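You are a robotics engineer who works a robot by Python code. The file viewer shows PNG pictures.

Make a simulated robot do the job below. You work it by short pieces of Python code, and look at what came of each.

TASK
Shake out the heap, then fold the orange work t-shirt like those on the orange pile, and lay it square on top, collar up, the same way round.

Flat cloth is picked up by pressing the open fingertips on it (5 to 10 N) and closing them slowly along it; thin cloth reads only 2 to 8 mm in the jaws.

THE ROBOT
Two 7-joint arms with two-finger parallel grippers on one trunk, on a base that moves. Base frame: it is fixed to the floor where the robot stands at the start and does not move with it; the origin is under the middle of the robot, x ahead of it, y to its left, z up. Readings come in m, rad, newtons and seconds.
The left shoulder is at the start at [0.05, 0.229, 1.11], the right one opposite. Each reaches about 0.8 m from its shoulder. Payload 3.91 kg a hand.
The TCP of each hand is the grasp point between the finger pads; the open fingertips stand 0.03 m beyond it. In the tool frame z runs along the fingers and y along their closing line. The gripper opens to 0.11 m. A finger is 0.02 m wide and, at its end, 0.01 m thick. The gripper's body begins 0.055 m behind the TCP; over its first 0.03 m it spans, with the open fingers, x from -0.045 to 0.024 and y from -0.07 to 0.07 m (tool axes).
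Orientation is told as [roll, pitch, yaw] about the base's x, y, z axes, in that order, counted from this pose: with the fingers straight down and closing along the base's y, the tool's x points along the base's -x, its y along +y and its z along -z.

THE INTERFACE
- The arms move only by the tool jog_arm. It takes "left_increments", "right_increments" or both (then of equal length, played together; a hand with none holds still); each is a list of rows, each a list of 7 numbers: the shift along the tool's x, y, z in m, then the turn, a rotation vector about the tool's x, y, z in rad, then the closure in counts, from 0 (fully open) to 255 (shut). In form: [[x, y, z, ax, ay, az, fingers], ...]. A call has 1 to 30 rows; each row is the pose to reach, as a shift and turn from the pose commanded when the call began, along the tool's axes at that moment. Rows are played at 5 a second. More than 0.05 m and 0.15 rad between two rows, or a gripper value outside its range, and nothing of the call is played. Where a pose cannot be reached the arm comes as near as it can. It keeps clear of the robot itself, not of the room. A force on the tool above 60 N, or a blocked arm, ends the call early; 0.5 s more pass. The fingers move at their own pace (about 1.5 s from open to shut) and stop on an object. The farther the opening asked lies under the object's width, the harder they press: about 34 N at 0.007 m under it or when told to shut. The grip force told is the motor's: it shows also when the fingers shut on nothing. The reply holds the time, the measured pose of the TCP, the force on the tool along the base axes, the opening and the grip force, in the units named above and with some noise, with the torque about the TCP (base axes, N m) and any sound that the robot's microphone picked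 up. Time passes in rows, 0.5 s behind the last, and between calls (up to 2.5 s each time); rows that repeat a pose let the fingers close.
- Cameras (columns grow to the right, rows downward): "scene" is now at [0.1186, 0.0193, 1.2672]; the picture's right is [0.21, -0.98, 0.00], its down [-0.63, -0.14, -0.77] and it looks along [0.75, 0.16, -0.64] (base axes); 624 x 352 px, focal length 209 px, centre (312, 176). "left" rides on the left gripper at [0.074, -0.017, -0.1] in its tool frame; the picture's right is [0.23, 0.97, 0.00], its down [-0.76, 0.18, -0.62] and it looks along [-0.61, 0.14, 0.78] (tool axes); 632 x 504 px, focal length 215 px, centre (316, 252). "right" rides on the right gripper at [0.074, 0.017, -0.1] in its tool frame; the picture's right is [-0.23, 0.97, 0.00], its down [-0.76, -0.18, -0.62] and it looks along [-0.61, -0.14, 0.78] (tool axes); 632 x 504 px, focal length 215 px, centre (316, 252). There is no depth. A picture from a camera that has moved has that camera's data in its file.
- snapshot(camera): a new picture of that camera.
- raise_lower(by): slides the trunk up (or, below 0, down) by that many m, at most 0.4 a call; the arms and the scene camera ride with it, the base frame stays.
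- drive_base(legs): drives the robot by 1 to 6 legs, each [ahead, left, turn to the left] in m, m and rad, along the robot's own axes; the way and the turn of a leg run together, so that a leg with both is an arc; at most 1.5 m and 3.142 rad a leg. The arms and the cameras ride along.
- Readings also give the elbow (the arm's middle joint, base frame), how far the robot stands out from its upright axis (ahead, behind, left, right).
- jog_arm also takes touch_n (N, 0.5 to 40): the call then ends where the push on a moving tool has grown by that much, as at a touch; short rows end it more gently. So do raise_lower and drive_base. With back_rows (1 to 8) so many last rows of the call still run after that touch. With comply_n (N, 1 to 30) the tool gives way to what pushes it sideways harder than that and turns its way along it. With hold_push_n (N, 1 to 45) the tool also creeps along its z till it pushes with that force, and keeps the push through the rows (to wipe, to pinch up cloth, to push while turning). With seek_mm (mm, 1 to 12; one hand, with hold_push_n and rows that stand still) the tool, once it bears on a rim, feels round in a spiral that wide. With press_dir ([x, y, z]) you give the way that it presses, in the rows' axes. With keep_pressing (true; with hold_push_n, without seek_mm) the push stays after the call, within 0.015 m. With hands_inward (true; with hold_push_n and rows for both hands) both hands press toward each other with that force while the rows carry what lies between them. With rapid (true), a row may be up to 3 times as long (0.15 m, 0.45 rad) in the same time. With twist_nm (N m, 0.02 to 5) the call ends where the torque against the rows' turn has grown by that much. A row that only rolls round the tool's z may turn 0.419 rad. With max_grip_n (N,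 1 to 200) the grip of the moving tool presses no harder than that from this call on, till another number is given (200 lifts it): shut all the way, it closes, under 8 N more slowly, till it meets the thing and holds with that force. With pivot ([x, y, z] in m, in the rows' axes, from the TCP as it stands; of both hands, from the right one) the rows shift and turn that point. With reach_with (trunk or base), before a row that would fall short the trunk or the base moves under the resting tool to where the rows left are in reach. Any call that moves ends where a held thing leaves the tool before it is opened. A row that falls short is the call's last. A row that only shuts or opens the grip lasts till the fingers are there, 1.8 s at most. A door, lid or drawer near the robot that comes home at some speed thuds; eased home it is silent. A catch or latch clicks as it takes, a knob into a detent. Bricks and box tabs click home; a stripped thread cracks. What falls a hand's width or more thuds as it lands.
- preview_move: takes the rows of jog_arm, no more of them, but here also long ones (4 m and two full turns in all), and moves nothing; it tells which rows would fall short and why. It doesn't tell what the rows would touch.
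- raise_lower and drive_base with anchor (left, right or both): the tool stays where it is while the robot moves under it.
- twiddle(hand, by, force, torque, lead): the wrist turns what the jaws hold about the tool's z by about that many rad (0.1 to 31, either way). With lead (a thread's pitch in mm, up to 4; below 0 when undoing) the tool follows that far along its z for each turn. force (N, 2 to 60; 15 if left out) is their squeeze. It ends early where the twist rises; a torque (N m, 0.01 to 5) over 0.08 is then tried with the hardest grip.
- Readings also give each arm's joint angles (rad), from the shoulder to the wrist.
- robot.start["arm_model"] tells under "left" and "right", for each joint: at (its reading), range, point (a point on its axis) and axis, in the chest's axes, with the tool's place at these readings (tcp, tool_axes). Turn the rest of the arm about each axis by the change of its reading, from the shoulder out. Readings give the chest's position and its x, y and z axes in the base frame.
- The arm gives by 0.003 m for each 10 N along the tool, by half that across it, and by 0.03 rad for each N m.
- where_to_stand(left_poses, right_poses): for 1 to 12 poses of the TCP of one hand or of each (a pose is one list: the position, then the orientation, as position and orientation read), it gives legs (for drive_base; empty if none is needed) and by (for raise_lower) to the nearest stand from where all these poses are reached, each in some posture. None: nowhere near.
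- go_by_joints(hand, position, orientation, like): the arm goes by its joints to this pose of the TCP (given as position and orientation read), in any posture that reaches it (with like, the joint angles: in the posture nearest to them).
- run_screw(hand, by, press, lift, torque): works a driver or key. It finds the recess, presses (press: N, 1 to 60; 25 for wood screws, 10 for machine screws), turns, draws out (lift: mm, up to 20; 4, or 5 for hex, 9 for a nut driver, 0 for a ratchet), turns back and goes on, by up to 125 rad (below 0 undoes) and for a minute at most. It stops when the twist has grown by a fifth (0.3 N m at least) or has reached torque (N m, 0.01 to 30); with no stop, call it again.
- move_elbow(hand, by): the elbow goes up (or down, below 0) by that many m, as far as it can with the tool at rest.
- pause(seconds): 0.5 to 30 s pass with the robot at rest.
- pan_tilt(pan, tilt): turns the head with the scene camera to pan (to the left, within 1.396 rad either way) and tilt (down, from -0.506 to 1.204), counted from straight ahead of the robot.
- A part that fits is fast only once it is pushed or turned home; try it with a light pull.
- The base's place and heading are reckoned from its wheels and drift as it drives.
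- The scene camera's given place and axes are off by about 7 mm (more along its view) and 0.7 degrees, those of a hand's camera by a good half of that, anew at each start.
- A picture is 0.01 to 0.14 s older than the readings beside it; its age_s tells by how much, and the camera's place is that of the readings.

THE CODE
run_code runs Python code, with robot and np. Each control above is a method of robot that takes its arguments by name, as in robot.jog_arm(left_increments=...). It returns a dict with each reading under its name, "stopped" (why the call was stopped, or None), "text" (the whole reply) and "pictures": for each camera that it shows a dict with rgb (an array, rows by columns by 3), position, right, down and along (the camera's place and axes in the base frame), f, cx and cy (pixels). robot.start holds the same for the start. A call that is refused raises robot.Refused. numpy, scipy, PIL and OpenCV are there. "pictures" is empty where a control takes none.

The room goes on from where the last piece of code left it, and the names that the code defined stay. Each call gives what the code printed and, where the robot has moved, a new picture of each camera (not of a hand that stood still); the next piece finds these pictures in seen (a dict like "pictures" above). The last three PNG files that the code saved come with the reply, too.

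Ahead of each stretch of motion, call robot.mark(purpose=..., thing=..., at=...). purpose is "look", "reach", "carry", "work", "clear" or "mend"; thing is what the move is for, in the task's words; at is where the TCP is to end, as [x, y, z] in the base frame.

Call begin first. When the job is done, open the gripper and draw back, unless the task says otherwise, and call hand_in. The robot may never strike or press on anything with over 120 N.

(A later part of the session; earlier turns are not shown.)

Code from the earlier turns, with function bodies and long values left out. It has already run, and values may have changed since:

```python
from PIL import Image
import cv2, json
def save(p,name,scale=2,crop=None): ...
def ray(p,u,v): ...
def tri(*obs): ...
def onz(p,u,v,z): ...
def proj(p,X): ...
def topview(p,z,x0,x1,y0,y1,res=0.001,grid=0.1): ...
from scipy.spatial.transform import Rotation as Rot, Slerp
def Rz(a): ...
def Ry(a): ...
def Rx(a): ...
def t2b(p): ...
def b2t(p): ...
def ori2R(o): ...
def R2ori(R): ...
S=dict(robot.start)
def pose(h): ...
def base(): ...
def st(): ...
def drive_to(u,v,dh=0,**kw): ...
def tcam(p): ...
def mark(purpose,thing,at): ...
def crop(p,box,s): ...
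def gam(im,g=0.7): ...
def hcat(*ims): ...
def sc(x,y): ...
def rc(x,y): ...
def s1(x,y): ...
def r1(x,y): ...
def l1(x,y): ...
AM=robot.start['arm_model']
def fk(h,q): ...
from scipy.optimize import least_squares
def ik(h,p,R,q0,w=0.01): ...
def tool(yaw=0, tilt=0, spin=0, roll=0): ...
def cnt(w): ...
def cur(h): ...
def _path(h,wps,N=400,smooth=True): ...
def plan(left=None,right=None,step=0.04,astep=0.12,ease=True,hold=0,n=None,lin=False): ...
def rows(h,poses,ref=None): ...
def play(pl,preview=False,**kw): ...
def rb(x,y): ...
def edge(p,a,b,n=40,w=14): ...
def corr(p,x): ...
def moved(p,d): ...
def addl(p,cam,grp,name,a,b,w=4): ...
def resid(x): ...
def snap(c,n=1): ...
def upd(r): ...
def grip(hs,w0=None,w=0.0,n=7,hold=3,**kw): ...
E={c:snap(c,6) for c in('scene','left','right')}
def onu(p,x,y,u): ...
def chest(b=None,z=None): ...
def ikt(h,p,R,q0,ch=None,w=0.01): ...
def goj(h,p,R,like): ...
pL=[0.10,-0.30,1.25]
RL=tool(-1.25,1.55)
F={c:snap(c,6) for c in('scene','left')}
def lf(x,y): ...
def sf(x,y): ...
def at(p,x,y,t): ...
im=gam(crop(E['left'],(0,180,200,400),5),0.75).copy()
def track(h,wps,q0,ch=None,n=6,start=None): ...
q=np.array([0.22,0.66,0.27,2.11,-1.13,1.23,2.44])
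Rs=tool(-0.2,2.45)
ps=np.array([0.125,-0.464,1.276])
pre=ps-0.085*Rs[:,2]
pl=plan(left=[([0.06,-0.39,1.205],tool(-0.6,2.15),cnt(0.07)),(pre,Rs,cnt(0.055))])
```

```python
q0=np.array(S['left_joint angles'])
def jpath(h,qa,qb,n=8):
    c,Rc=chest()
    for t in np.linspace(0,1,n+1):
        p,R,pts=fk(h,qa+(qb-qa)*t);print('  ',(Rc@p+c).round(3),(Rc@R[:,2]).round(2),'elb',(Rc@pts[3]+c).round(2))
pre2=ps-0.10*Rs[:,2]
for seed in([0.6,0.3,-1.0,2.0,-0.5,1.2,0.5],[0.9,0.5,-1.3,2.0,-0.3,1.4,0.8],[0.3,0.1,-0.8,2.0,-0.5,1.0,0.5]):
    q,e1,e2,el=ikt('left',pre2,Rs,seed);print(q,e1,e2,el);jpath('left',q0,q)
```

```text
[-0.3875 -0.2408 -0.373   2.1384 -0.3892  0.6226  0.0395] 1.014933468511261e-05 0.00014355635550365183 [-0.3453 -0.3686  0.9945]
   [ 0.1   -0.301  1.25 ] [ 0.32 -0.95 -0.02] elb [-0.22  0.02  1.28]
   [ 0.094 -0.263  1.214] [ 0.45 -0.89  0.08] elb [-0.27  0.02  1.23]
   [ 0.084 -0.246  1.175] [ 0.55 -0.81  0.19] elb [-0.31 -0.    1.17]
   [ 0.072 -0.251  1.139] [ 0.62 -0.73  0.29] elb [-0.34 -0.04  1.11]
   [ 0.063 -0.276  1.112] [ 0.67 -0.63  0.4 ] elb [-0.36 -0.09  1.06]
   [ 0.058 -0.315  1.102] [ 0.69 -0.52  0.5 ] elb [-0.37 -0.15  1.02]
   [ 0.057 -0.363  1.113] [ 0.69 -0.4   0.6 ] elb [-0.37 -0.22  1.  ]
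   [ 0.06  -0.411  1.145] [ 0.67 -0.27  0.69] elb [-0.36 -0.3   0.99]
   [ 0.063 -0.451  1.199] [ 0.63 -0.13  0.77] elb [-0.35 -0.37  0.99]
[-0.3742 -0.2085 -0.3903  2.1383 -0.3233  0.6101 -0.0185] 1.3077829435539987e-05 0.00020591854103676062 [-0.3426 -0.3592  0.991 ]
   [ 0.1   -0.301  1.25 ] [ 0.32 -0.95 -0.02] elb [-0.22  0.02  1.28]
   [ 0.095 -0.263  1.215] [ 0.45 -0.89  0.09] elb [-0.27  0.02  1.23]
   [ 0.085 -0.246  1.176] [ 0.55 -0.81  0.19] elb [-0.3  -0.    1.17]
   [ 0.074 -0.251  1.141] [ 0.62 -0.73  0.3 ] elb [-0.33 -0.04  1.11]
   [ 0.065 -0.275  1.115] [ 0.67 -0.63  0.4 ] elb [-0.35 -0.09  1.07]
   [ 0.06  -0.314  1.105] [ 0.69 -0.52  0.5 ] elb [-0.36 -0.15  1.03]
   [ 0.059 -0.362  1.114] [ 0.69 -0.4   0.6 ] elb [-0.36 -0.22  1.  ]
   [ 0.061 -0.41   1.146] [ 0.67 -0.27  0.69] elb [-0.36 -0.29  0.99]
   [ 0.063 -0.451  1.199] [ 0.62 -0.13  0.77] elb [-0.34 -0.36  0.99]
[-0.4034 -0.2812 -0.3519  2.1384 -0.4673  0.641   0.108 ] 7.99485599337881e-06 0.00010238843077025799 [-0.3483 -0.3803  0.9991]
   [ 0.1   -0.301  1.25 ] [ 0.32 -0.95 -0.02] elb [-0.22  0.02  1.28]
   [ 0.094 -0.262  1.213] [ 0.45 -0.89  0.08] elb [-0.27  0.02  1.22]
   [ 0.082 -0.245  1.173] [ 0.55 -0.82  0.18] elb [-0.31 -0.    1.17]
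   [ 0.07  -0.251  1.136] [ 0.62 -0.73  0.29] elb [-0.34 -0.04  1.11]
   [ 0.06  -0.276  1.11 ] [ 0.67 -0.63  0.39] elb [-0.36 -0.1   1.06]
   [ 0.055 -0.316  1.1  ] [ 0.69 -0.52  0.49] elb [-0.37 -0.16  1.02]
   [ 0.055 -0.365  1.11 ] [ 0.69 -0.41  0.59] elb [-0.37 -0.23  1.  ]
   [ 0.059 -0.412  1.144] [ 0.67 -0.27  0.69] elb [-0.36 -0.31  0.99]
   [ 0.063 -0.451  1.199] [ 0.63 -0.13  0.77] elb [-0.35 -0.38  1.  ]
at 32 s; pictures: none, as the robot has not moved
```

```python
def ike(h,p,R,q0,q2,ch=None):
    c,Rc=ch if ch is not None else chest()
    p=Rc.T@(np.array(p)-c);R=Rc.T@R
    lo,hi=np.array(AM[h]['range']).T
    def f(q):
        pp,RR,_=fk(h,q)
        return np.concatenate([(pp-p)*5,Rot.from_matrix(RR@R.T).as_rotvec(),[0.05*(q[1]-q2)]])
    s=least_squares(f,np.clip(q0,lo+0.03,hi-0.03),bounds=(lo+0.02,hi-0.02));e=f(s.x)
    return s.x,np.linalg.norm(e[:3])/5,np.linalg.norm(e[3:6]),Rc@fk(h,s.x)[2][3]+c
for q2 in(0.2,0.45,0.7):
    q,e1,e2,el=ike('left',pre2,Rs,[0.3,q2,-1.0,2.1,0.8,1.0,-0.8],q2);print(q,e1,e2,el);jpath('left',q0,q)
```

```text
[-0.1378  0.2    -0.6704  2.1386  0.5955  0.6812 -0.8324] 2.810618280380561e-12 1.3301494221759385e-11 [-0.2761 -0.2382  0.9731]
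   [ 0.1   -0.301  1.25 ] [ 0.32 -0.95 -0.02] elb [-0.22  0.02  1.28]
   [ 0.097 -0.271  1.227] [ 0.42 -0.9   0.12] elb [-0.26  0.02  1.24]
   [ 0.091 -0.257  1.202] [ 0.51 -0.82  0.26] elb [-0.28  0.01  1.19]
   [ 0.086 -0.258  1.177] [ 0.57 -0.72  0.4 ] elb [-0.3  -0.01  1.14]
   [ 0.081 -0.275  1.158] [ 0.61 -0.6   0.51] elb [-0.31 -0.05  1.09]
   [ 0.079 -0.307  1.147] [ 0.64 -0.47  0.61] elb [-0.31 -0.08  1.05]
   [ 0.076 -0.349  1.149] [ 0.64 -0.35  0.68] elb [-0.31 -0.13  1.02]
   [ 0.072 -0.399  1.166] [ 0.64 -0.23  0.73] elb [-0.29 -0.18  0.99]
   [ 0.063 -0.451  1.199] [ 0.63 -0.13  0.77] elb [-0.28 -0.24  0.97]
[ 0.1442  0.45   -0.9775  2.1386  1.0355  0.9587 -1.1846] 4.537421195513984e-16 2.2547936758515e-15 [-0.1974 -0.1676  0.9968]
   [ 0.1   -0.301  1.25 ] [ 0.32 -0.95 -0.02] elb [-0.22  0.02  1.28]
   [ 0.093 -0.278  1.235] [ 0.38 -0.91  0.14] elb [-0.25  0.02  1.25]
   [ 0.086 -0.268  1.22 ] [ 0.43 -0.84  0.32] elb [-0.27  0.01  1.2 ]
   [ 0.082 -0.27   1.205] [ 0.48 -0.73  0.49] elb [-0.28 -0.    1.16]
   [ 0.08  -0.283  1.193] [ 0.51 -0.59  0.63] elb [-0.28 -0.02  1.12]
   [ 0.079 -0.309  1.185] [ 0.53 -0.44  0.72] elb [-0.27 -0.05  1.08]
   [ 0.078 -0.347  1.182] [ 0.56 -0.29  0.78] elb [-0.25 -0.09  1.04]
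   [ 0.074 -0.395  1.186] [ 0.59 -0.18  0.79] elb [-0.23 -0.13  1.01]
   [ 0.063 -0.451  1.199] [ 0.63 -0.13  0.77] elb [-0.2  -0.17  1.  ]
[ 0.7074  0.6034 -1.5712  2.1387  1.3843  1.4499 -1.3803] 3.432406032597344e-05 0.00016207836678618746 [-0.0764 -0.128   1.0759]
   [ 0.1   -0.301  1.25 ] [ 0.32 -0.95 -0.02] elb [-0.22  0.02  1.28]
   [ 0.084 -0.285  1.243] [ 0.32 -0.93  0.18] elb [-0.25  0.02  1.25]
   [ 0.072 -0.28   1.24 ] [ 0.32 -0.85  0.41] elb [-0.25  0.02  1.21]
   [ 0.065 -0.283  1.239] [ 0.31 -0.71  0.64] elb [-0.25  0.    1.17]
   [ 0.065 -0.294  1.237] [ 0.32 -0.51  0.8 ] elb [-0.23 -0.02  1.13]
   [ 0.068 -0.315  1.232] [ 0.36 -0.3   0.88] elb [-0.2  -0.04  1.1 ]
   [ 0.072 -0.35   1.224] [ 0.43 -0.15  0.89] elb [-0.16 -0.07  1.08]
   [ 0.072 -0.397  1.214] [ 0.53 -0.08  0.85] elb [-0.12 -0.1   1.07]
   [ 0.063 -0.451  1.199] [ 0.63 -0.13  0.77] elb [-0.08 -0.13  1.08]
at 32 s; pictures: none, as the robot has not moved
```

```python
q,e1,e2,el=ike('left',pre2,Rs,[0.3,0.45,-1.0,2.1,0.8,1.0,-0.8],0.45)
r=goj('left',pre2,Rs,q);st()
F2={c:snap(c,6) for c in('scene','left')}
Image.fromarray(gam(crop(F2['left'],(150,40,500,320),4)[::-1,::-1],0.7)).save('a.png')
Image.fromarray(gam(crop(F2['scene'],(220,120,420,352),5),0.75)).save('b.png')
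```

```text
Traceback (most recent call last):
  File "code31", line 3, in <module>
    r=goj('left',pre2,Rs,q);st()
  File "code24", line 3, in goj
    return upd(robot.go_by_joints(hand=h,position=[float(x) for x in t2b(p)],orientation=[float(x) for x in R2ori(Rz(TH)@R)],like=[float(x) for x in like]))
               ~~~~~~~~~~~~~~~~~~^^^^^^^^^^^^^^^^^^^^^^^^^^^^^^^^^^^^^^^^^^^^^^^^^^^^^^^^^^^^^^^^^^^^^^^^^^^^^^^^^^^^^^^^^^^^^^^^^^^^^^^^^^^^^^^^^^^^^^^^^^
Refused: it found no way there; nothing moved
at 32 s; pictures: scene
```

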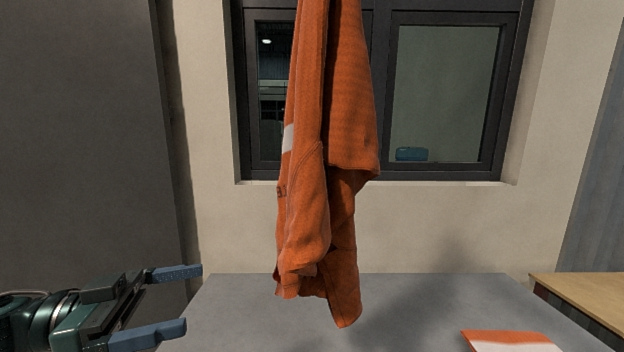

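```python
def jposes(h,qa,qb,n,g0,g1):
    c,Rc=chest();out=[]
    for t in np.linspace(0,1,n+1)[1:]:
        p,R,pts=fk(h,qa+(qb-qa)*t);out.append((Rc@p+c,Rc@R,g0+(g1-g0)*t))
    return out
for q2 in(0.2,0.45,0.7):
    q,e1,e2,el=ike('left',pre2,Rs,[0.3,q2,-1.0,2.1,0.8,1.0,-0.8],q2)
    play({'left':jposes('left',q0,q,16,0,120)},preview=True)
```

```text
16 rows: every row is in reach
16 rows: every row is in reach
16 rows: left hand would fall short: row 9, 10, 11, 12, 13, 14, 15, 16 (row 9: joint 1, 6 at its end (1 is at the shoulder); short by 0.008 m and 0.105 rad; another posture of the arm reaches the last pose; with reach_with the robot looks for a place from which the rows are in reach)
at 32 s; pictures: scene
```

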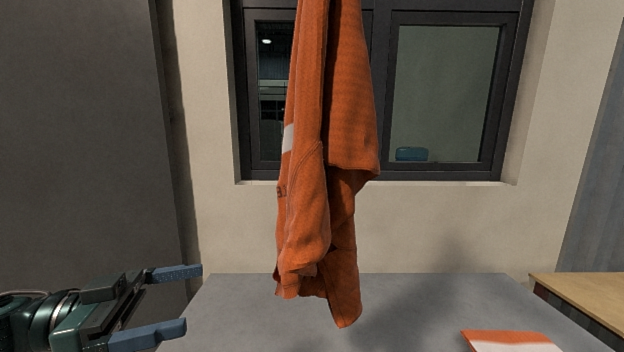

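```python
q,e1,e2,el=ike('left',pre2,Rs,[0.3,0.35,-1.0,2.1,0.8,1.0,-0.8],0.35)
pl={'left':jposes('left',q0,q,18,0,cnt(0.06))}
r=play(pl,preview=True)
if 'every row' in r['text']:
    r=play(pl);st()
    F2={c:snap(c,6) for c in('scene','left')}
    Image.fromarray(gam(crop(F2['left'],(150,40,500,320),4)[::-1,::-1],0.7)).save('a.png')
    Image.fromarray(gam(crop(F2['scene'],(220,120,420,352),5),0.75)).save('b.png')
```

```text
18 rows: every row is in reach
["left joints allow a turn about the tool's z of: [0.0, -4.363]"]
t 37.0 stopped None base [-0.3014 -0.5132 -0.002 ] chest z 1.2791 out [0.48, 0.3, 0.34, 0.36]
left [ 0.0622 -0.451   1.1998] z [ 0.62 -0.13  0.77] y [0.2  0.98 0.  ] F [-0.9  0.   0.4] open 0.0599 g 0.1 
    q [-0.145, 0.192, -0.66, 2.14, 0.571, 0.674, -0.808] elb [-0.28 -0.24  0.97]
right [ 0.1413 -0.5521  1.829 ] z [0.87 0.42 0.27] y [-0.43  0.9   0.  ] F [-0.6 -0.6 -1.3] open 0.004 g 34.0 
    q [2.662, 0.267, -1.456, 0.969, -1.768, 0.801, -2.445] elb [-0.11 -0.81  1.55]
at 37 s; pictures: scene, left, a.png, b.png
```

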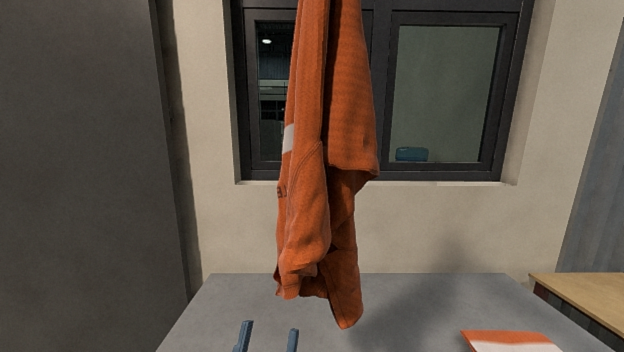

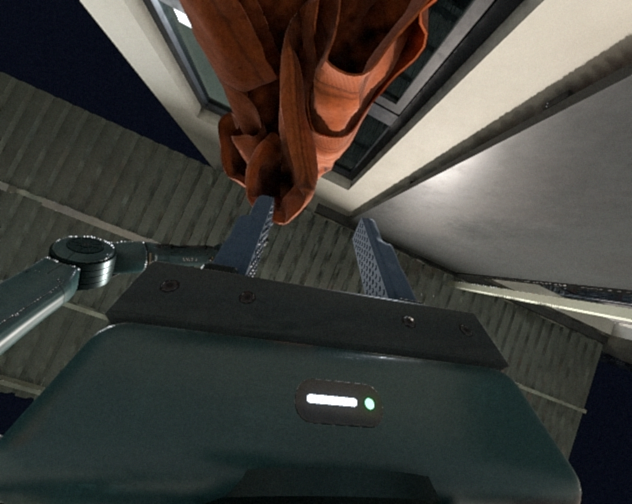

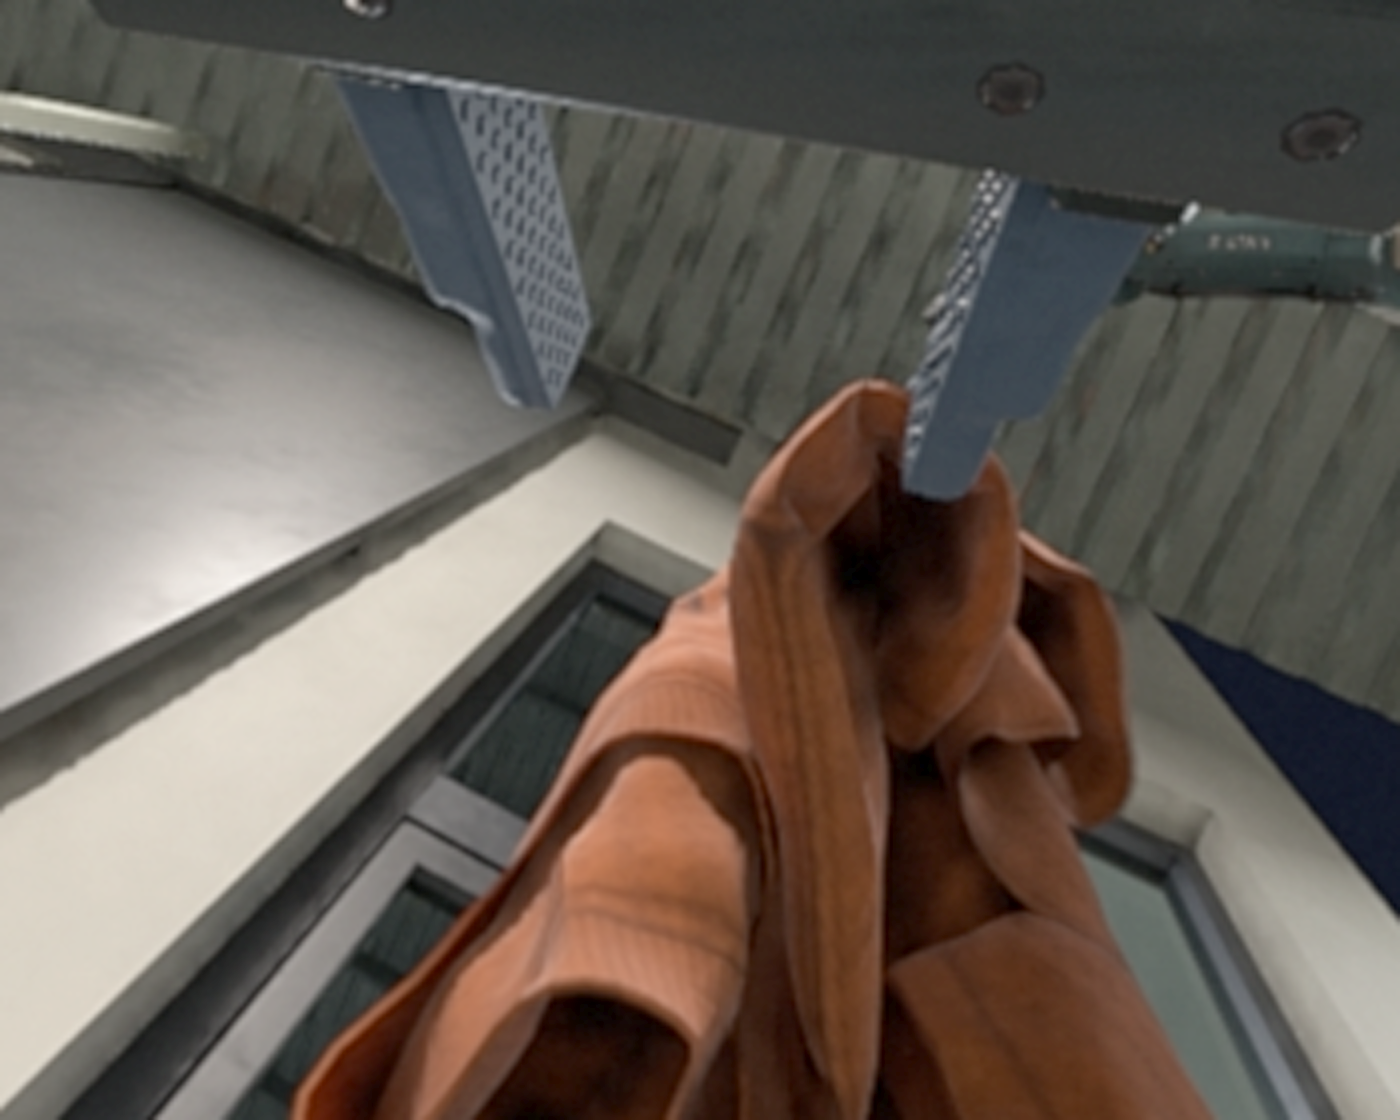

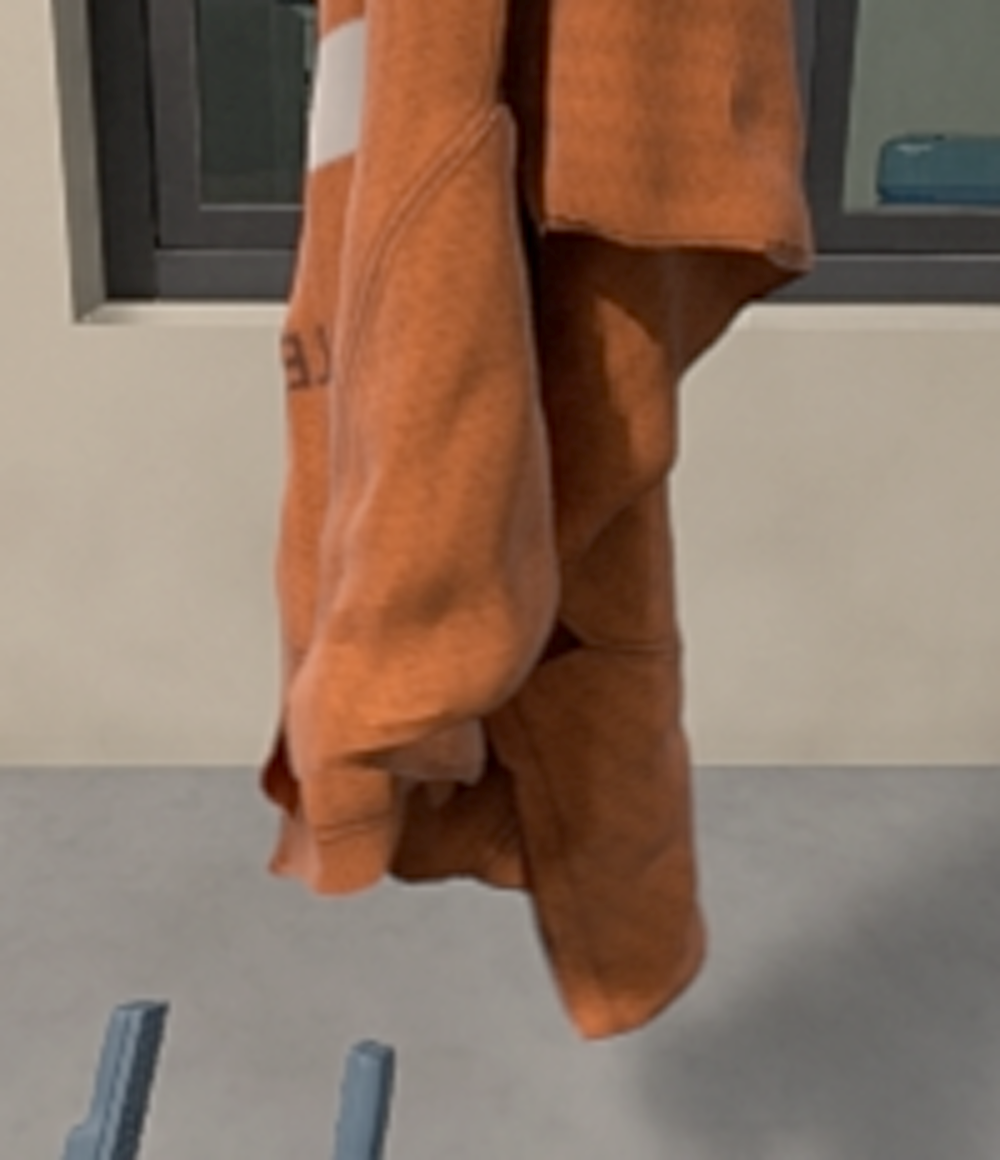

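```python
def l2(x,y): return (F2['left'],500-x/4,320-y/4)
X,e=tri(lf(812,452),l2(772,530));print(X,e)
print(tri(lf(930,400),l2(870,385)))
print(tri(lf(750,530),l2(800,760)))
d=np.linalg.norm(X-F2['left']['position'])
for n,xy in[('outer',(730,570)),('inner',(830,560)),('pocket',(870,560)),('sleeve',(950,560))]: print(n,at(*l2(*xy),d))
```

```text
[ 0.1204 -0.47    1.2776] [0.005021075104419949, 0.005021075104419823]
(array([ 0.0794, -0.4809,  1.309 ]), [0.0008562173277782678, 0.0008562173277782101])
(array([ 0.1503, -0.492 ,  1.2488]), [0.00340331265093157, 0.003403312650931614])
outer [ 0.1272 -0.4652  1.2752]
inner [ 0.1162 -0.4858  1.2781]
pocket [ 0.1124 -0.4942  1.2783]
sleeve [ 0.1047 -0.5105  1.2775]
at 37 s; pictures: none, as the robot has not moved
```

```python
ps=np.array([0.125,-0.474,1.275])
mark('reach','shoulder of the t-shirt',ps)
pl=plan(left=[(ps-0.045*Rs[:,2],Rs,cnt(0.052)),(ps,Rs,cnt(0.052))],step=0.02)
r=play(pl);st()
F3={c:snap(c,3) for c in('scene','left')}
Image.fromarray(gam(crop(F3['left'],(150,40,500,320),4)[::-1,::-1],0.7)).save('a.png')
Image.fromarray(gam(crop(F3['scene'],(220,170,420,352),5),0.75)).save('b.png')
```

```text
["left joints allow a turn about the tool's z of: [0.0, -4.363]"]
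t 39.1 stopped None base [-0.3014 -0.5131 -0.002 ] chest z 1.2774 out [0.48, 0.3, 0.3, 0.36]
left [ 0.1253 -0.4738  1.2739] z [ 0.63 -0.13  0.77] y [0.2  0.98 0.  ] F [-0.5  0.1  0.1] open 0.0509 g 0.0 
    q [0.11, 0.01, -0.602, 2.103, 0.834, 0.415, -1.054] elb [-0.2  -0.3   0.97]
right [ 0.1414 -0.5521  1.8288] z [0.87 0.42 0.27] y [-0.43  0.9   0.  ] F [-0.4 -1.  -1. ] open 0.004 g 34.6 
    q [2.662, 0.264, -1.454, 0.96, -1.765, 0.801, -2.452] elb [-0.11 -0.81  1.55]
at 39 s; pictures: scene, left, a.png, b.png
```

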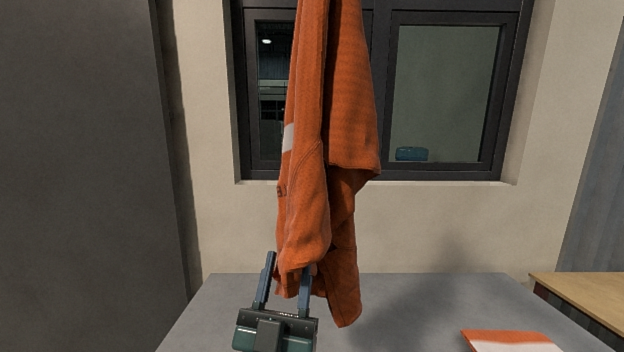

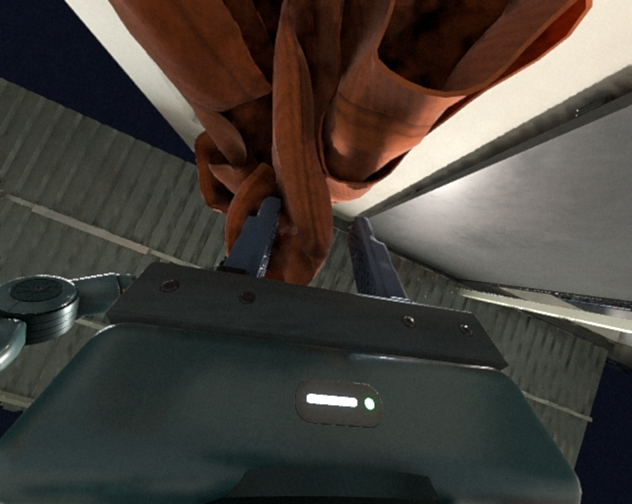

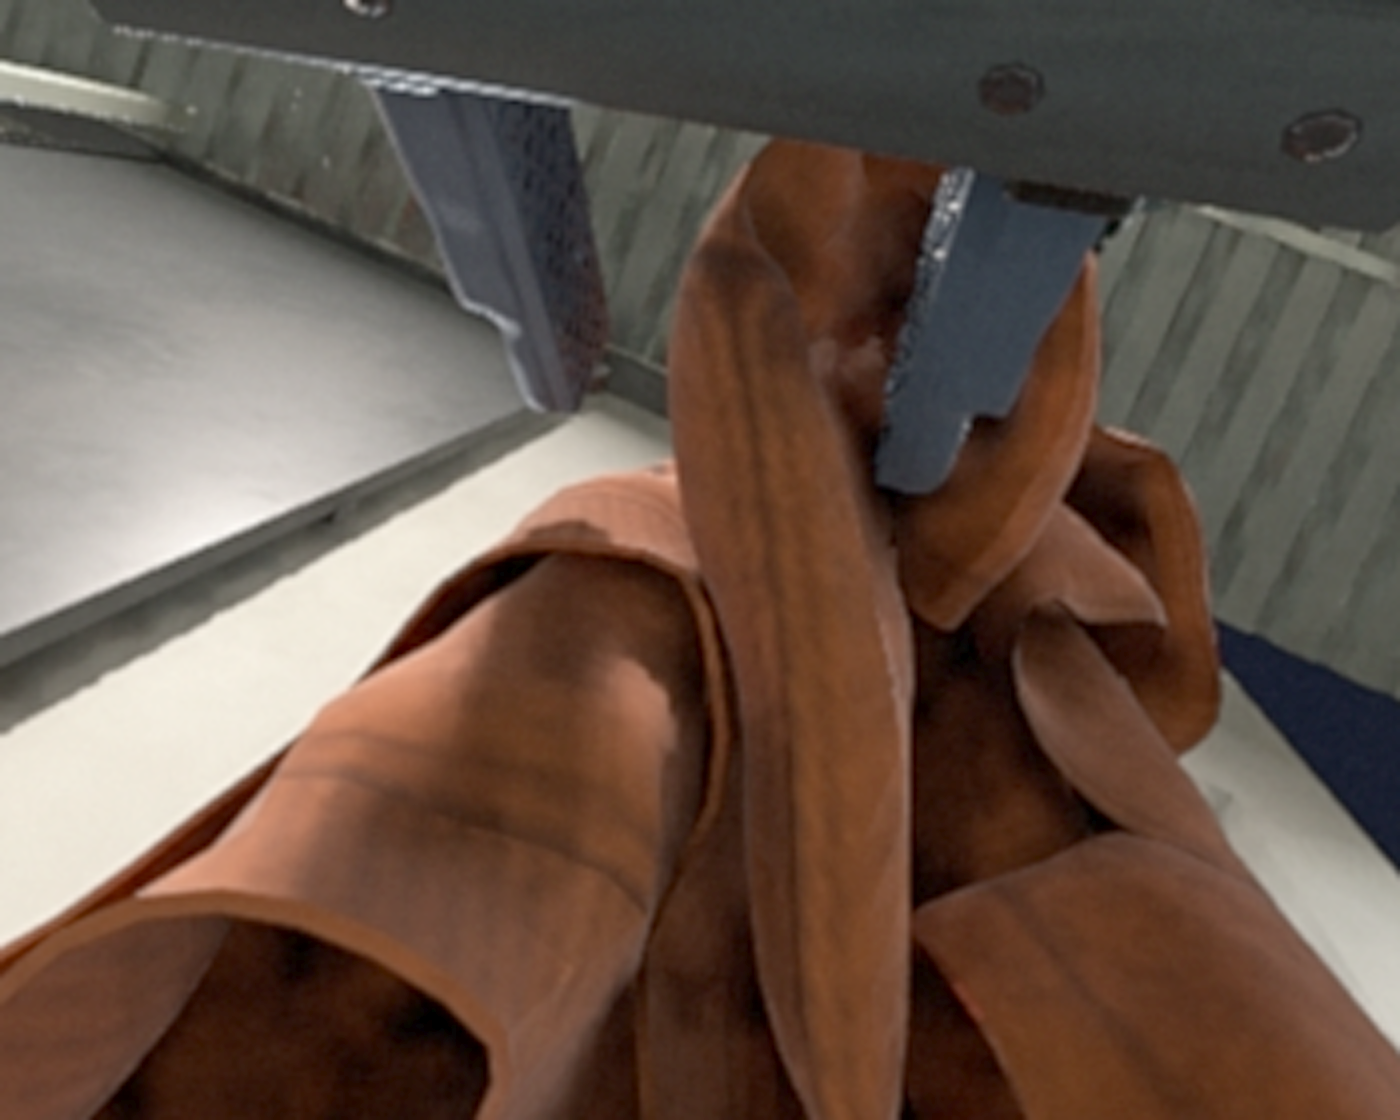

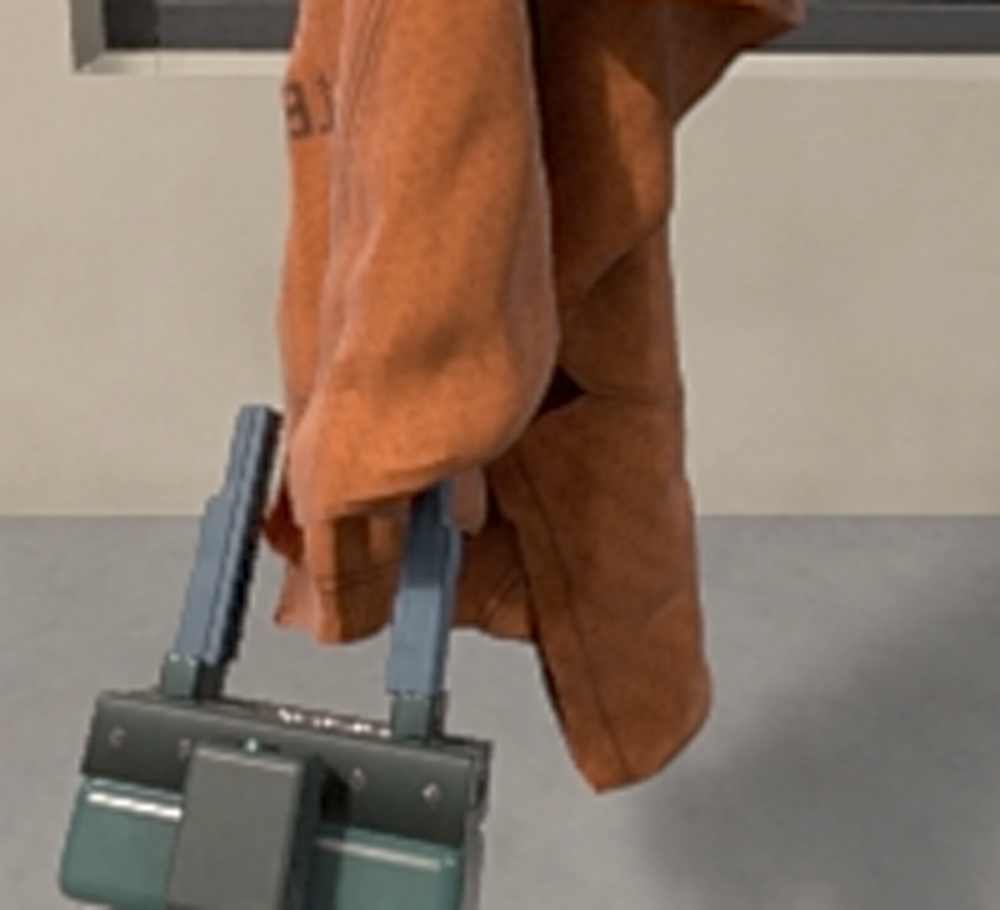

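```python
mark('work','pinch the t-shirt shoulder',ps)
r=grip(['left'],n=4,hold=2);st()
def spread(RLf,RRf,half=0.285,u=0.10,z=1.52,vc=-0.513):
    pl0,Rl0=cur('left');pr0,Rr0=cur('right')
    m0=(pl0+pr0)/2;m1=np.array([u,vc,z]);d0=(pl0-pr0);h0=np.linalg.norm(d0)/2;d0/=2*h0;d1=np.array([0,1.,0])
    sl=Slerp([0,1],Rot.from_matrix([Rl0,RLf]));sr=Slerp([0,1],Rot.from_matrix([Rr0,RRf]));L=[];Rr=[]
    for t in np.linspace(0,1,7)[1:]:
        d=d0*(1-t)+d1*t;d/=np.linalg.norm(d);hh=h0*(1-t)+half*t-0.02*np.sin(np.pi*t);m=m0*(1-t)+m1*t
        L.append((m+d*hh,sl(t).as_matrix(),255));Rr.append((m-d*hh,sr(t).as_matrix(),255))
    return plan(left=L,right=Rr,step=0.03,astep=0.1)
for a,b in[((-1.2,1.2),(1.0,1.2)),((-0.9,1.2),(0.8,1.2)),((-1.4,1.0),(1.2,1.0))]:
    play(spread(tool(*a),tool(*b)),preview=True)
```

```text
t 41.4 stopped None base [-0.3014 -0.5131 -0.002 ] chest z 1.2775 out [0.48, 0.3, 0.3, 0.36]
left [ 0.1257 -0.4737  1.274 ] z [ 0.63 -0.13  0.77] y [0.2  0.98 0.  ] F [-0.5  0.1  0.3] open 0.0025 g 33.9 
    q [0.11, 0.009, -0.6, 2.101, 0.833, 0.414, -1.054] elb [-0.2  -0.3   0.97]
right [ 0.1413 -0.5519  1.829 ] z [0.87 0.42 0.27] y [-0.43  0.9   0.  ] F [-0.6 -0.8 -1.2] open 0.004 g 33.9 
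    q [2.662, 0.262, -1.454, 0.958, -1.763, 0.803, -2.452] elb [-0.11 -0.81  1.55]
18 rows: right hand would fall short: row 12, 13, 14, 15, 16, 17, 18 (row 12: joint 7 at its end (1 is at the shoulder); short by 0.023 m and 0.052 rad; another posture of the arm reaches the last pose; with reach_with the robot looks for a place from which the rows are in reach)
17 rows: left hand would fall short: row 6, 7, 8, 9, 10, 11, 12, 13, 14, 15, 16, 17 (row 6: joint 4 at its end (1 is at the shoulder); short by 0.022 m and 0.07 rad; another posture of the arm reaches the last pose; with reach_with the robot looks for a place from which the rows are in reach)
20 rows: right hand would fall short: row 9, 10, 11, 12, 13, 14, 15, 16, 17, 18, 19, 20 (row 9: joint 7 at its end (1 is at the shoulder); short by 0.024 m and 0.07 rad; another posture of the arm reaches the last pose; with reach_with the robot looks for a place from which the rows are in reach)
at 41 s; pictures: scene, left
```

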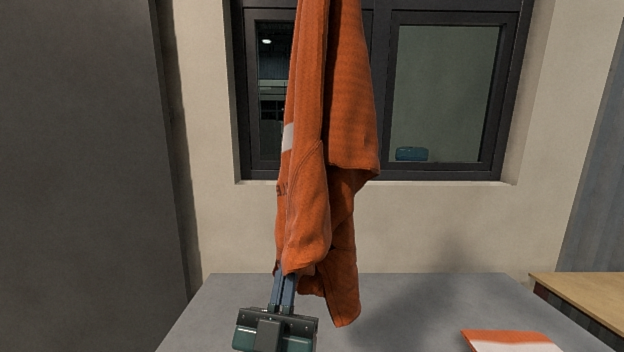

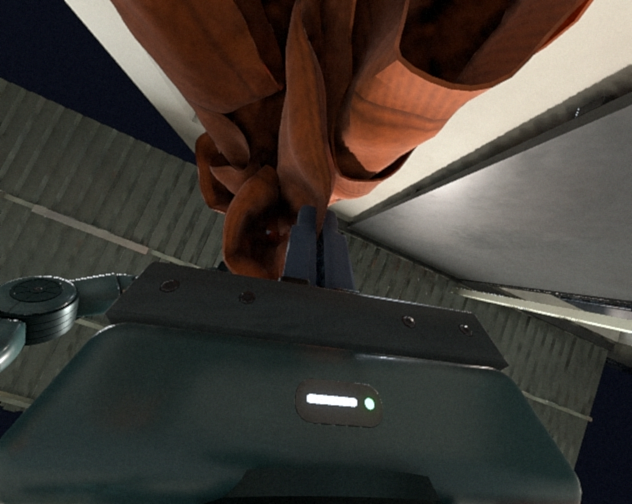

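```python
for a,b in[((-1.2,1.2),(0.5,1.2)),((-1.2,1.2),(0.9,1.3,-0.6)),((-1.2,1.1),(0.3,1.0)),((-1.0,1.1),(0.6,1.1,-0.4))]:
    play(spread(tool(*a),tool(*b),u=0.15),preview=True)
```

```text
18 rows: every row is in reach
18 rows: every row is in reach
18 rows: every row is in reach
17 rows: left hand would fall short: row 9, 10, 11, 12, 13, 14, 15, 16, 17 (row 9: joint 3, 5 at its end (1 is at the shoulder); short by 0.007 m and 0.035 rad; another posture of the arm reaches the last pose; with reach_with the robot looks for a place from which the rows are in reach)
at 42 s; pictures: scene
```

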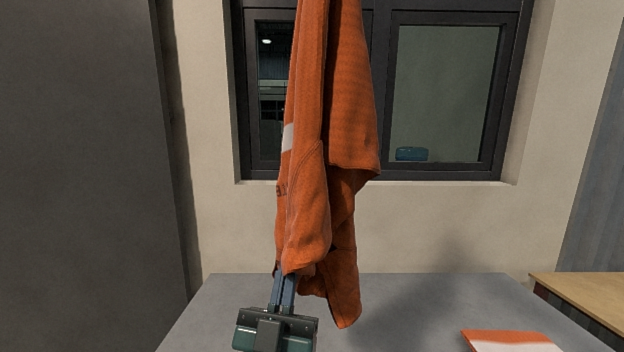

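```python
mark('work','spread the t-shirt between the hands',[0.15,-0.228,1.52])
r=play(spread(tool(-1.2,1.2),tool(0.5,1.2),u=0.15));st()
r=upd(robot.pan_tilt(pan=0.0,tilt=0.42))
H=snap('scene',4);save(gam(H['rgb']),'a.png',3)
```

```text
["left joints allow a turn about the tool's z of: [2.618, -3.665]", "right joints allow a turn about the tool's z of: [5.934, 0.0]"]
t 47.7 stopped None base [-0.3014 -0.5132 -0.002 ] chest z 1.2793 out [0.48, 0.3, 0.55, 0.57]
left [ 0.1496 -0.2277  1.5191] z [ 0.34 -0.87 -0.36] y [0.93 0.36 0.01] F [ 0.2 -0.4 -0.6] open 0.0025 g 34.0 
    q [1.874, 1.025, -0.878, 1.312, 2.292, -1.534, -0.471] elb [-0.09 -0.03  1.34]
right [ 0.1511 -0.7973  1.5189] z [ 0.82  0.45 -0.36] y [-0.48  0.88  0.  ] F [-0.3  0.  -0.9] open 0.004 g 34.0 
    q [2.356, 1.201, -1.429, 1.775, -1.325, 1.162, -2.873] elb [-0.16 -1.03  1.37]
at 49 s; pictures: scene, right, left, a.png
```

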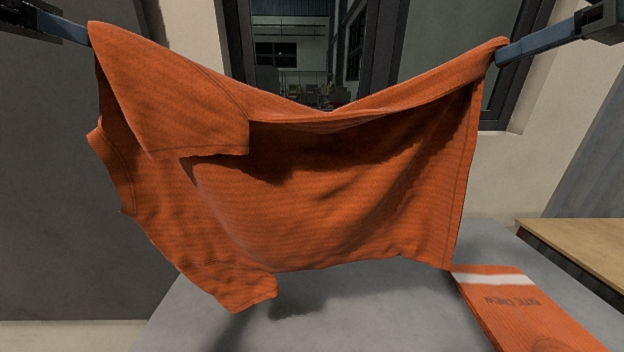

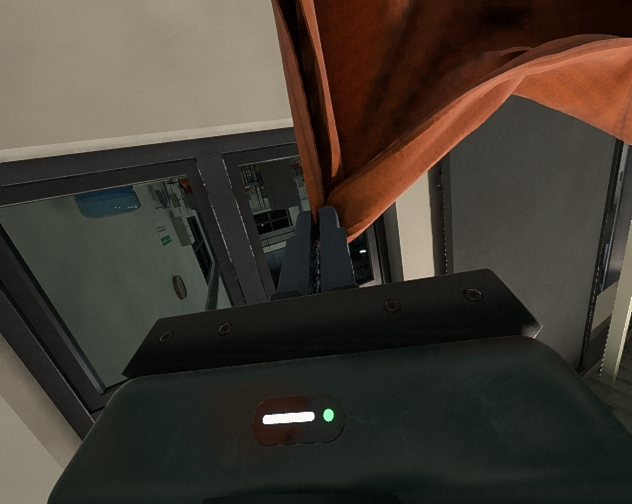

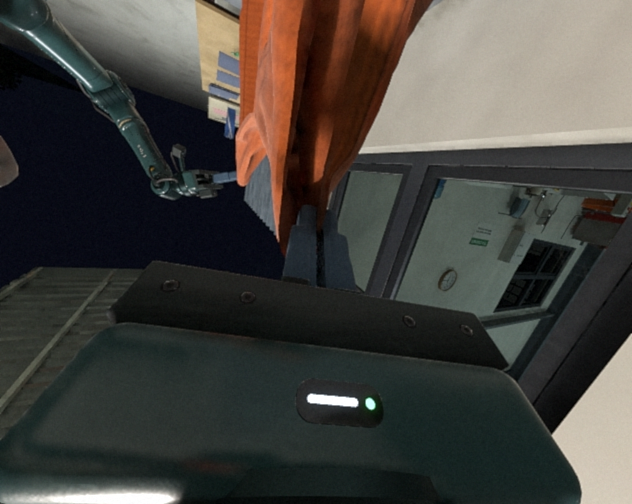

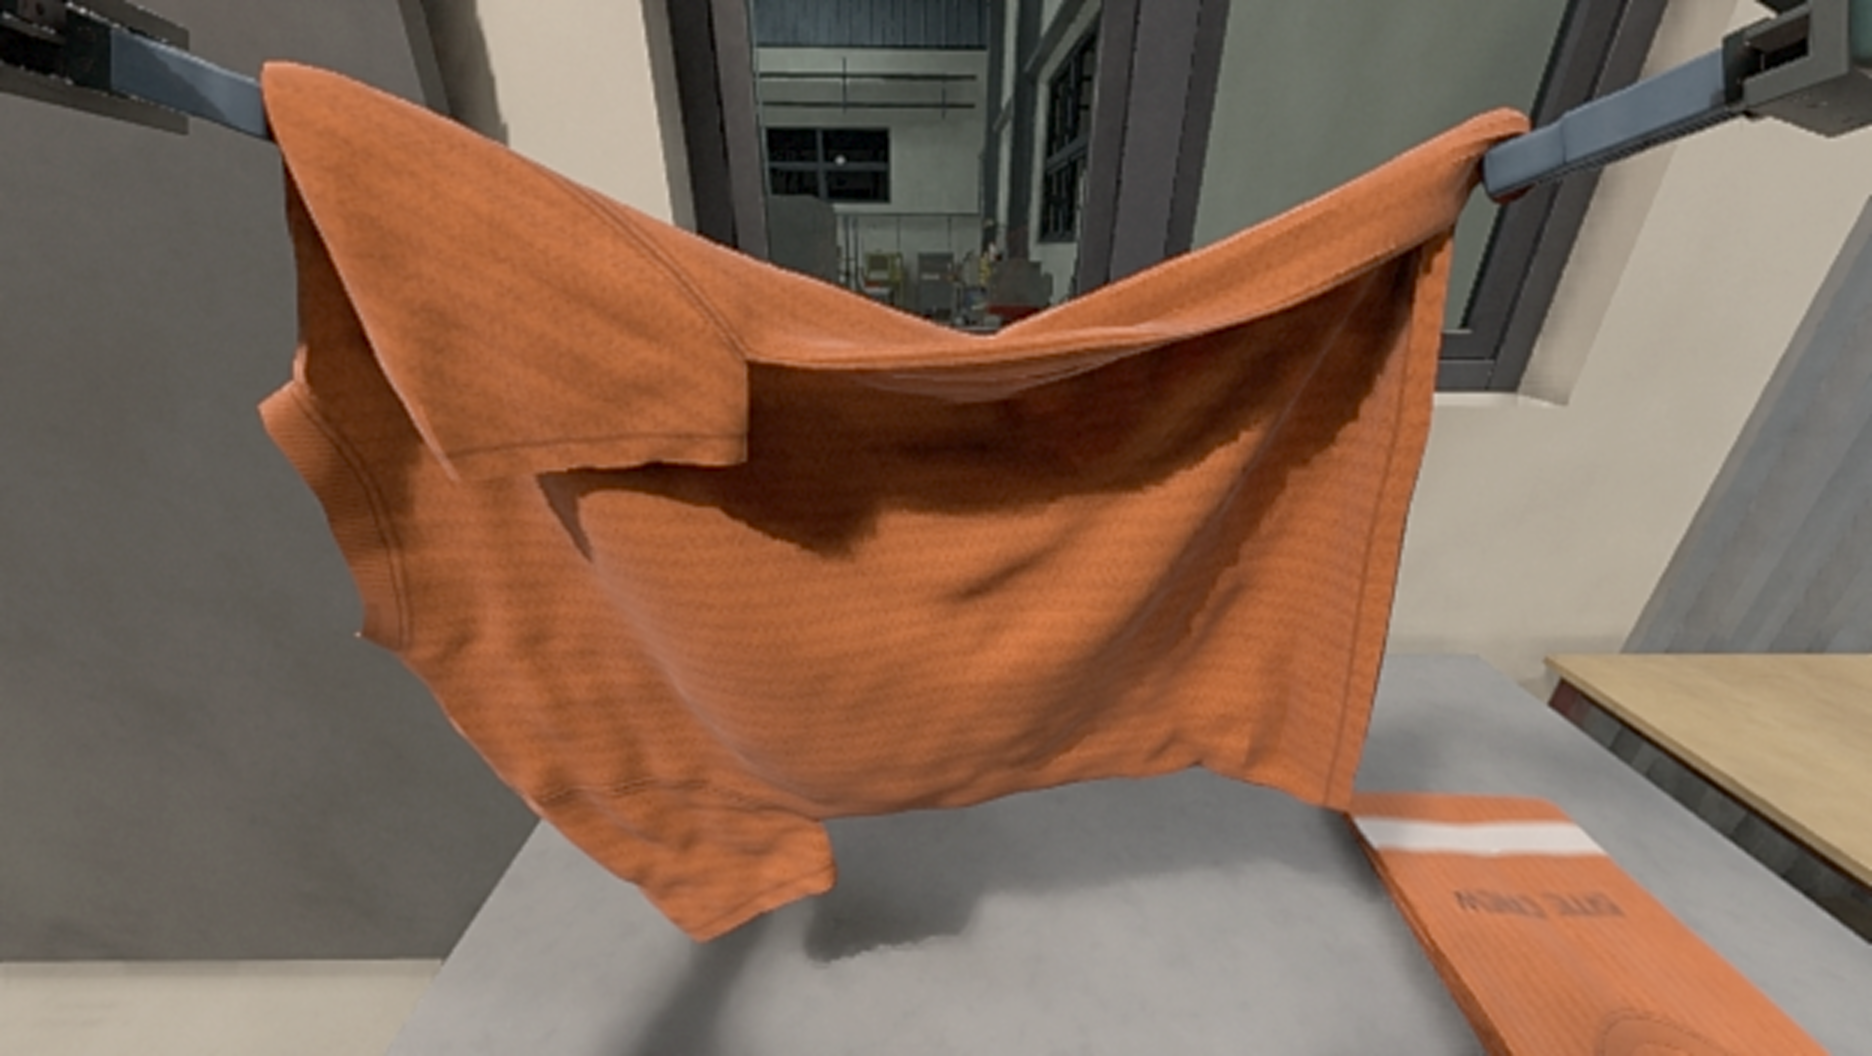

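```python
def frontview(p,u,v0,v1,z0,z1,res=0.001,grid=0.05):
    zs=np.arange(z1,z0,-res);vs=np.arange(v1,v0,-res)
    Z,V=np.meshgrid(zs,vs,indexing='ij')
    uv=proj(p,np.stack([np.full_like(Z,u),V,Z],-1)).astype(np.float32)
    im=cv2.remap(np.ascontiguousarray(p['rgb']),uv[...,0]-0.5,uv[...,1]-0.5,cv2.INTER_CUBIC)
    im=gam(im,0.75).copy()
    for z in np.arange(np.ceil(z0/grid-1e-6)*grid,z1,grid):
        r=int(round((z1-z)/res));ov=im.copy();cv2.line(ov,(0,r),(im.shape[1],r),(0,255,255),1);im=cv2.addWeighted(ov,0.3,im,0.7,0);cv2.putText(im,'%.2f'%z,(2,r-2),0,0.45,(255,255,0),1)
    for v in np.arange(np.ceil(v0/grid-1e-6)*grid,v1,grid):
        c=int(round((v1-v)/res));ov=im.copy();cv2.line(ov,(c,0),(c,im.shape[0]),(0,255,255),1);im=cv2.addWeighted(ov,0.3,im,0.7,0);cv2.putText(im,'%.2f'%v,(c+2,14),0,0.45,(255,255,0),1)
    return im
Image.fromarray(frontview(H,0.165,-0.9,-0.1,0.85,1.6,0.0007)).save('a.png')
```

```text
at 49 s; pictures: a.png
```

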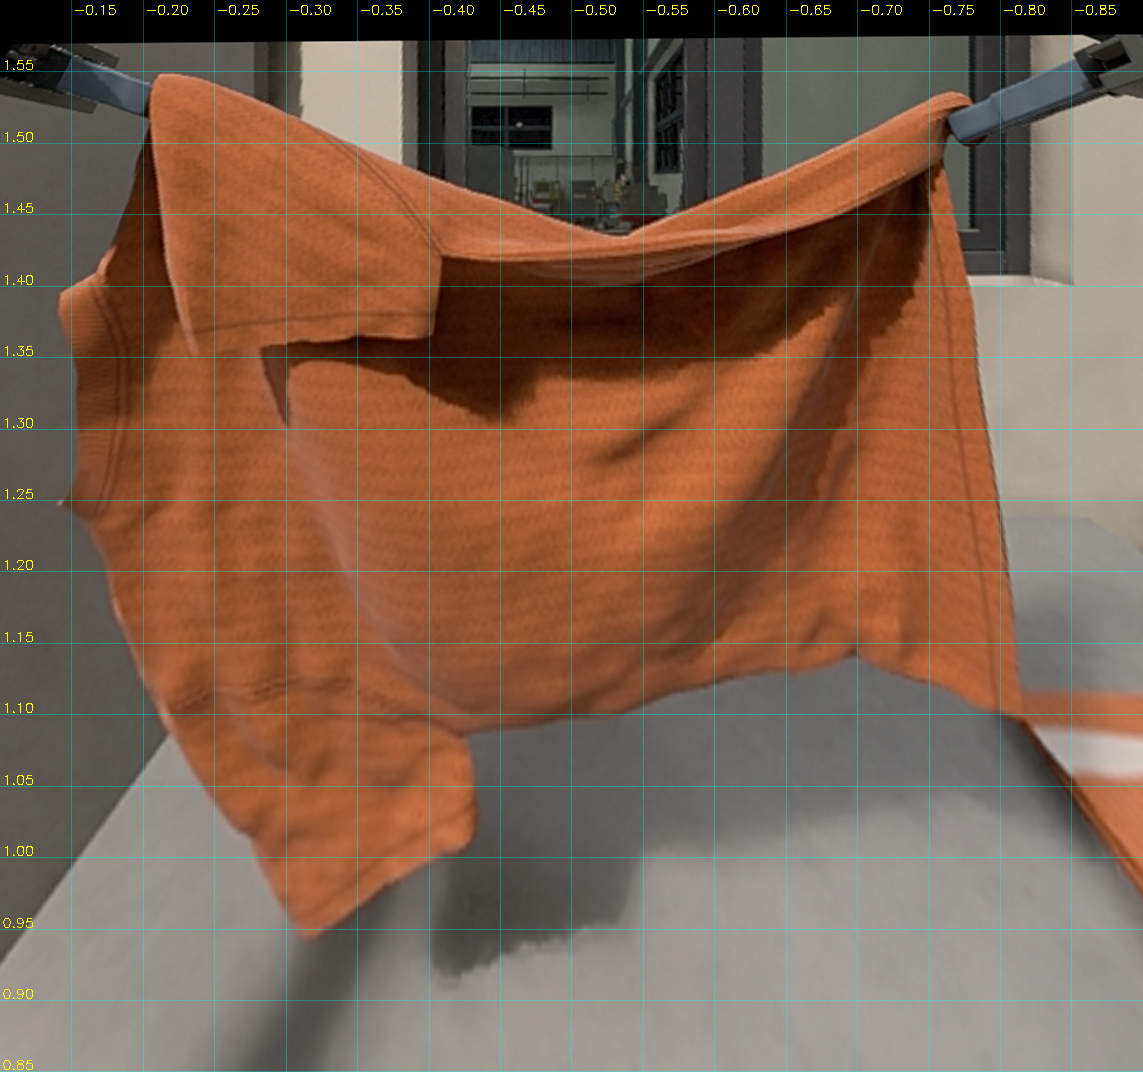

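```python
pLh,RLh=cur('left');pRh,RRh=cur('right')
mark('work','shake out the t-shirt',pLh+[0,0.011,0])
offs=[(0,0.02),(0.015,0.07),(-0.015,-0.04),(0.015,0.07),(-0.015,-0.04),(0.015,0.07),(-0.015,-0.04),(0,0.0),(0,0),(0,0)]
pl={'left':[(pLh+np.array([a,0.011,b]),RLh,255) for a,b in offs],'right':[(pRh+np.array([a,-0.011,b]),RRh,255) for a,b in offs]}
r=play(pl,preview=True)
if 'every row' in r['text']:
    r=play(pl,rapid=True);st()
    H=snap('scene',3);Image.fromarray(frontview(H,0.165,-0.9,-0.1,0.85,1.6,0.0007)).save('a.png')
```

```text
10 rows: every row is in reach
["left joints allow a turn about the tool's z of: [2.618, -3.665]", "right joints allow a turn about the tool's z of: [5.934, 0.0]"]
t 52.6 stopped None base [-0.3014 -0.5131 -0.002 ] chest z 1.2787 out [0.49, 0.3, 0.55, 0.58]
left [ 0.1496 -0.217   1.5191] z [ 0.34 -0.87 -0.36] y [0.93 0.36 0.  ] F [ 0.1 -0.4 -0.9] open 0.0025 g 33.8 
    q [1.854, 1.016, -0.827, 1.281, 2.272, -1.578, -0.475] elb [-0.08 -0.03  1.34]
right [ 0.1516 -0.808   1.5196] z [ 0.82  0.45 -0.36] y [-0.48  0.88  0.  ] F [ 0.   0.  -0.9] open 0.004 g 34.2 
    q [2.34, 1.213, -1.408, 1.754, -1.314, 1.178, -2.908] elb [-0.16 -1.03  1.37]
at 53 s; pictures: scene, right, left, a.png
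```

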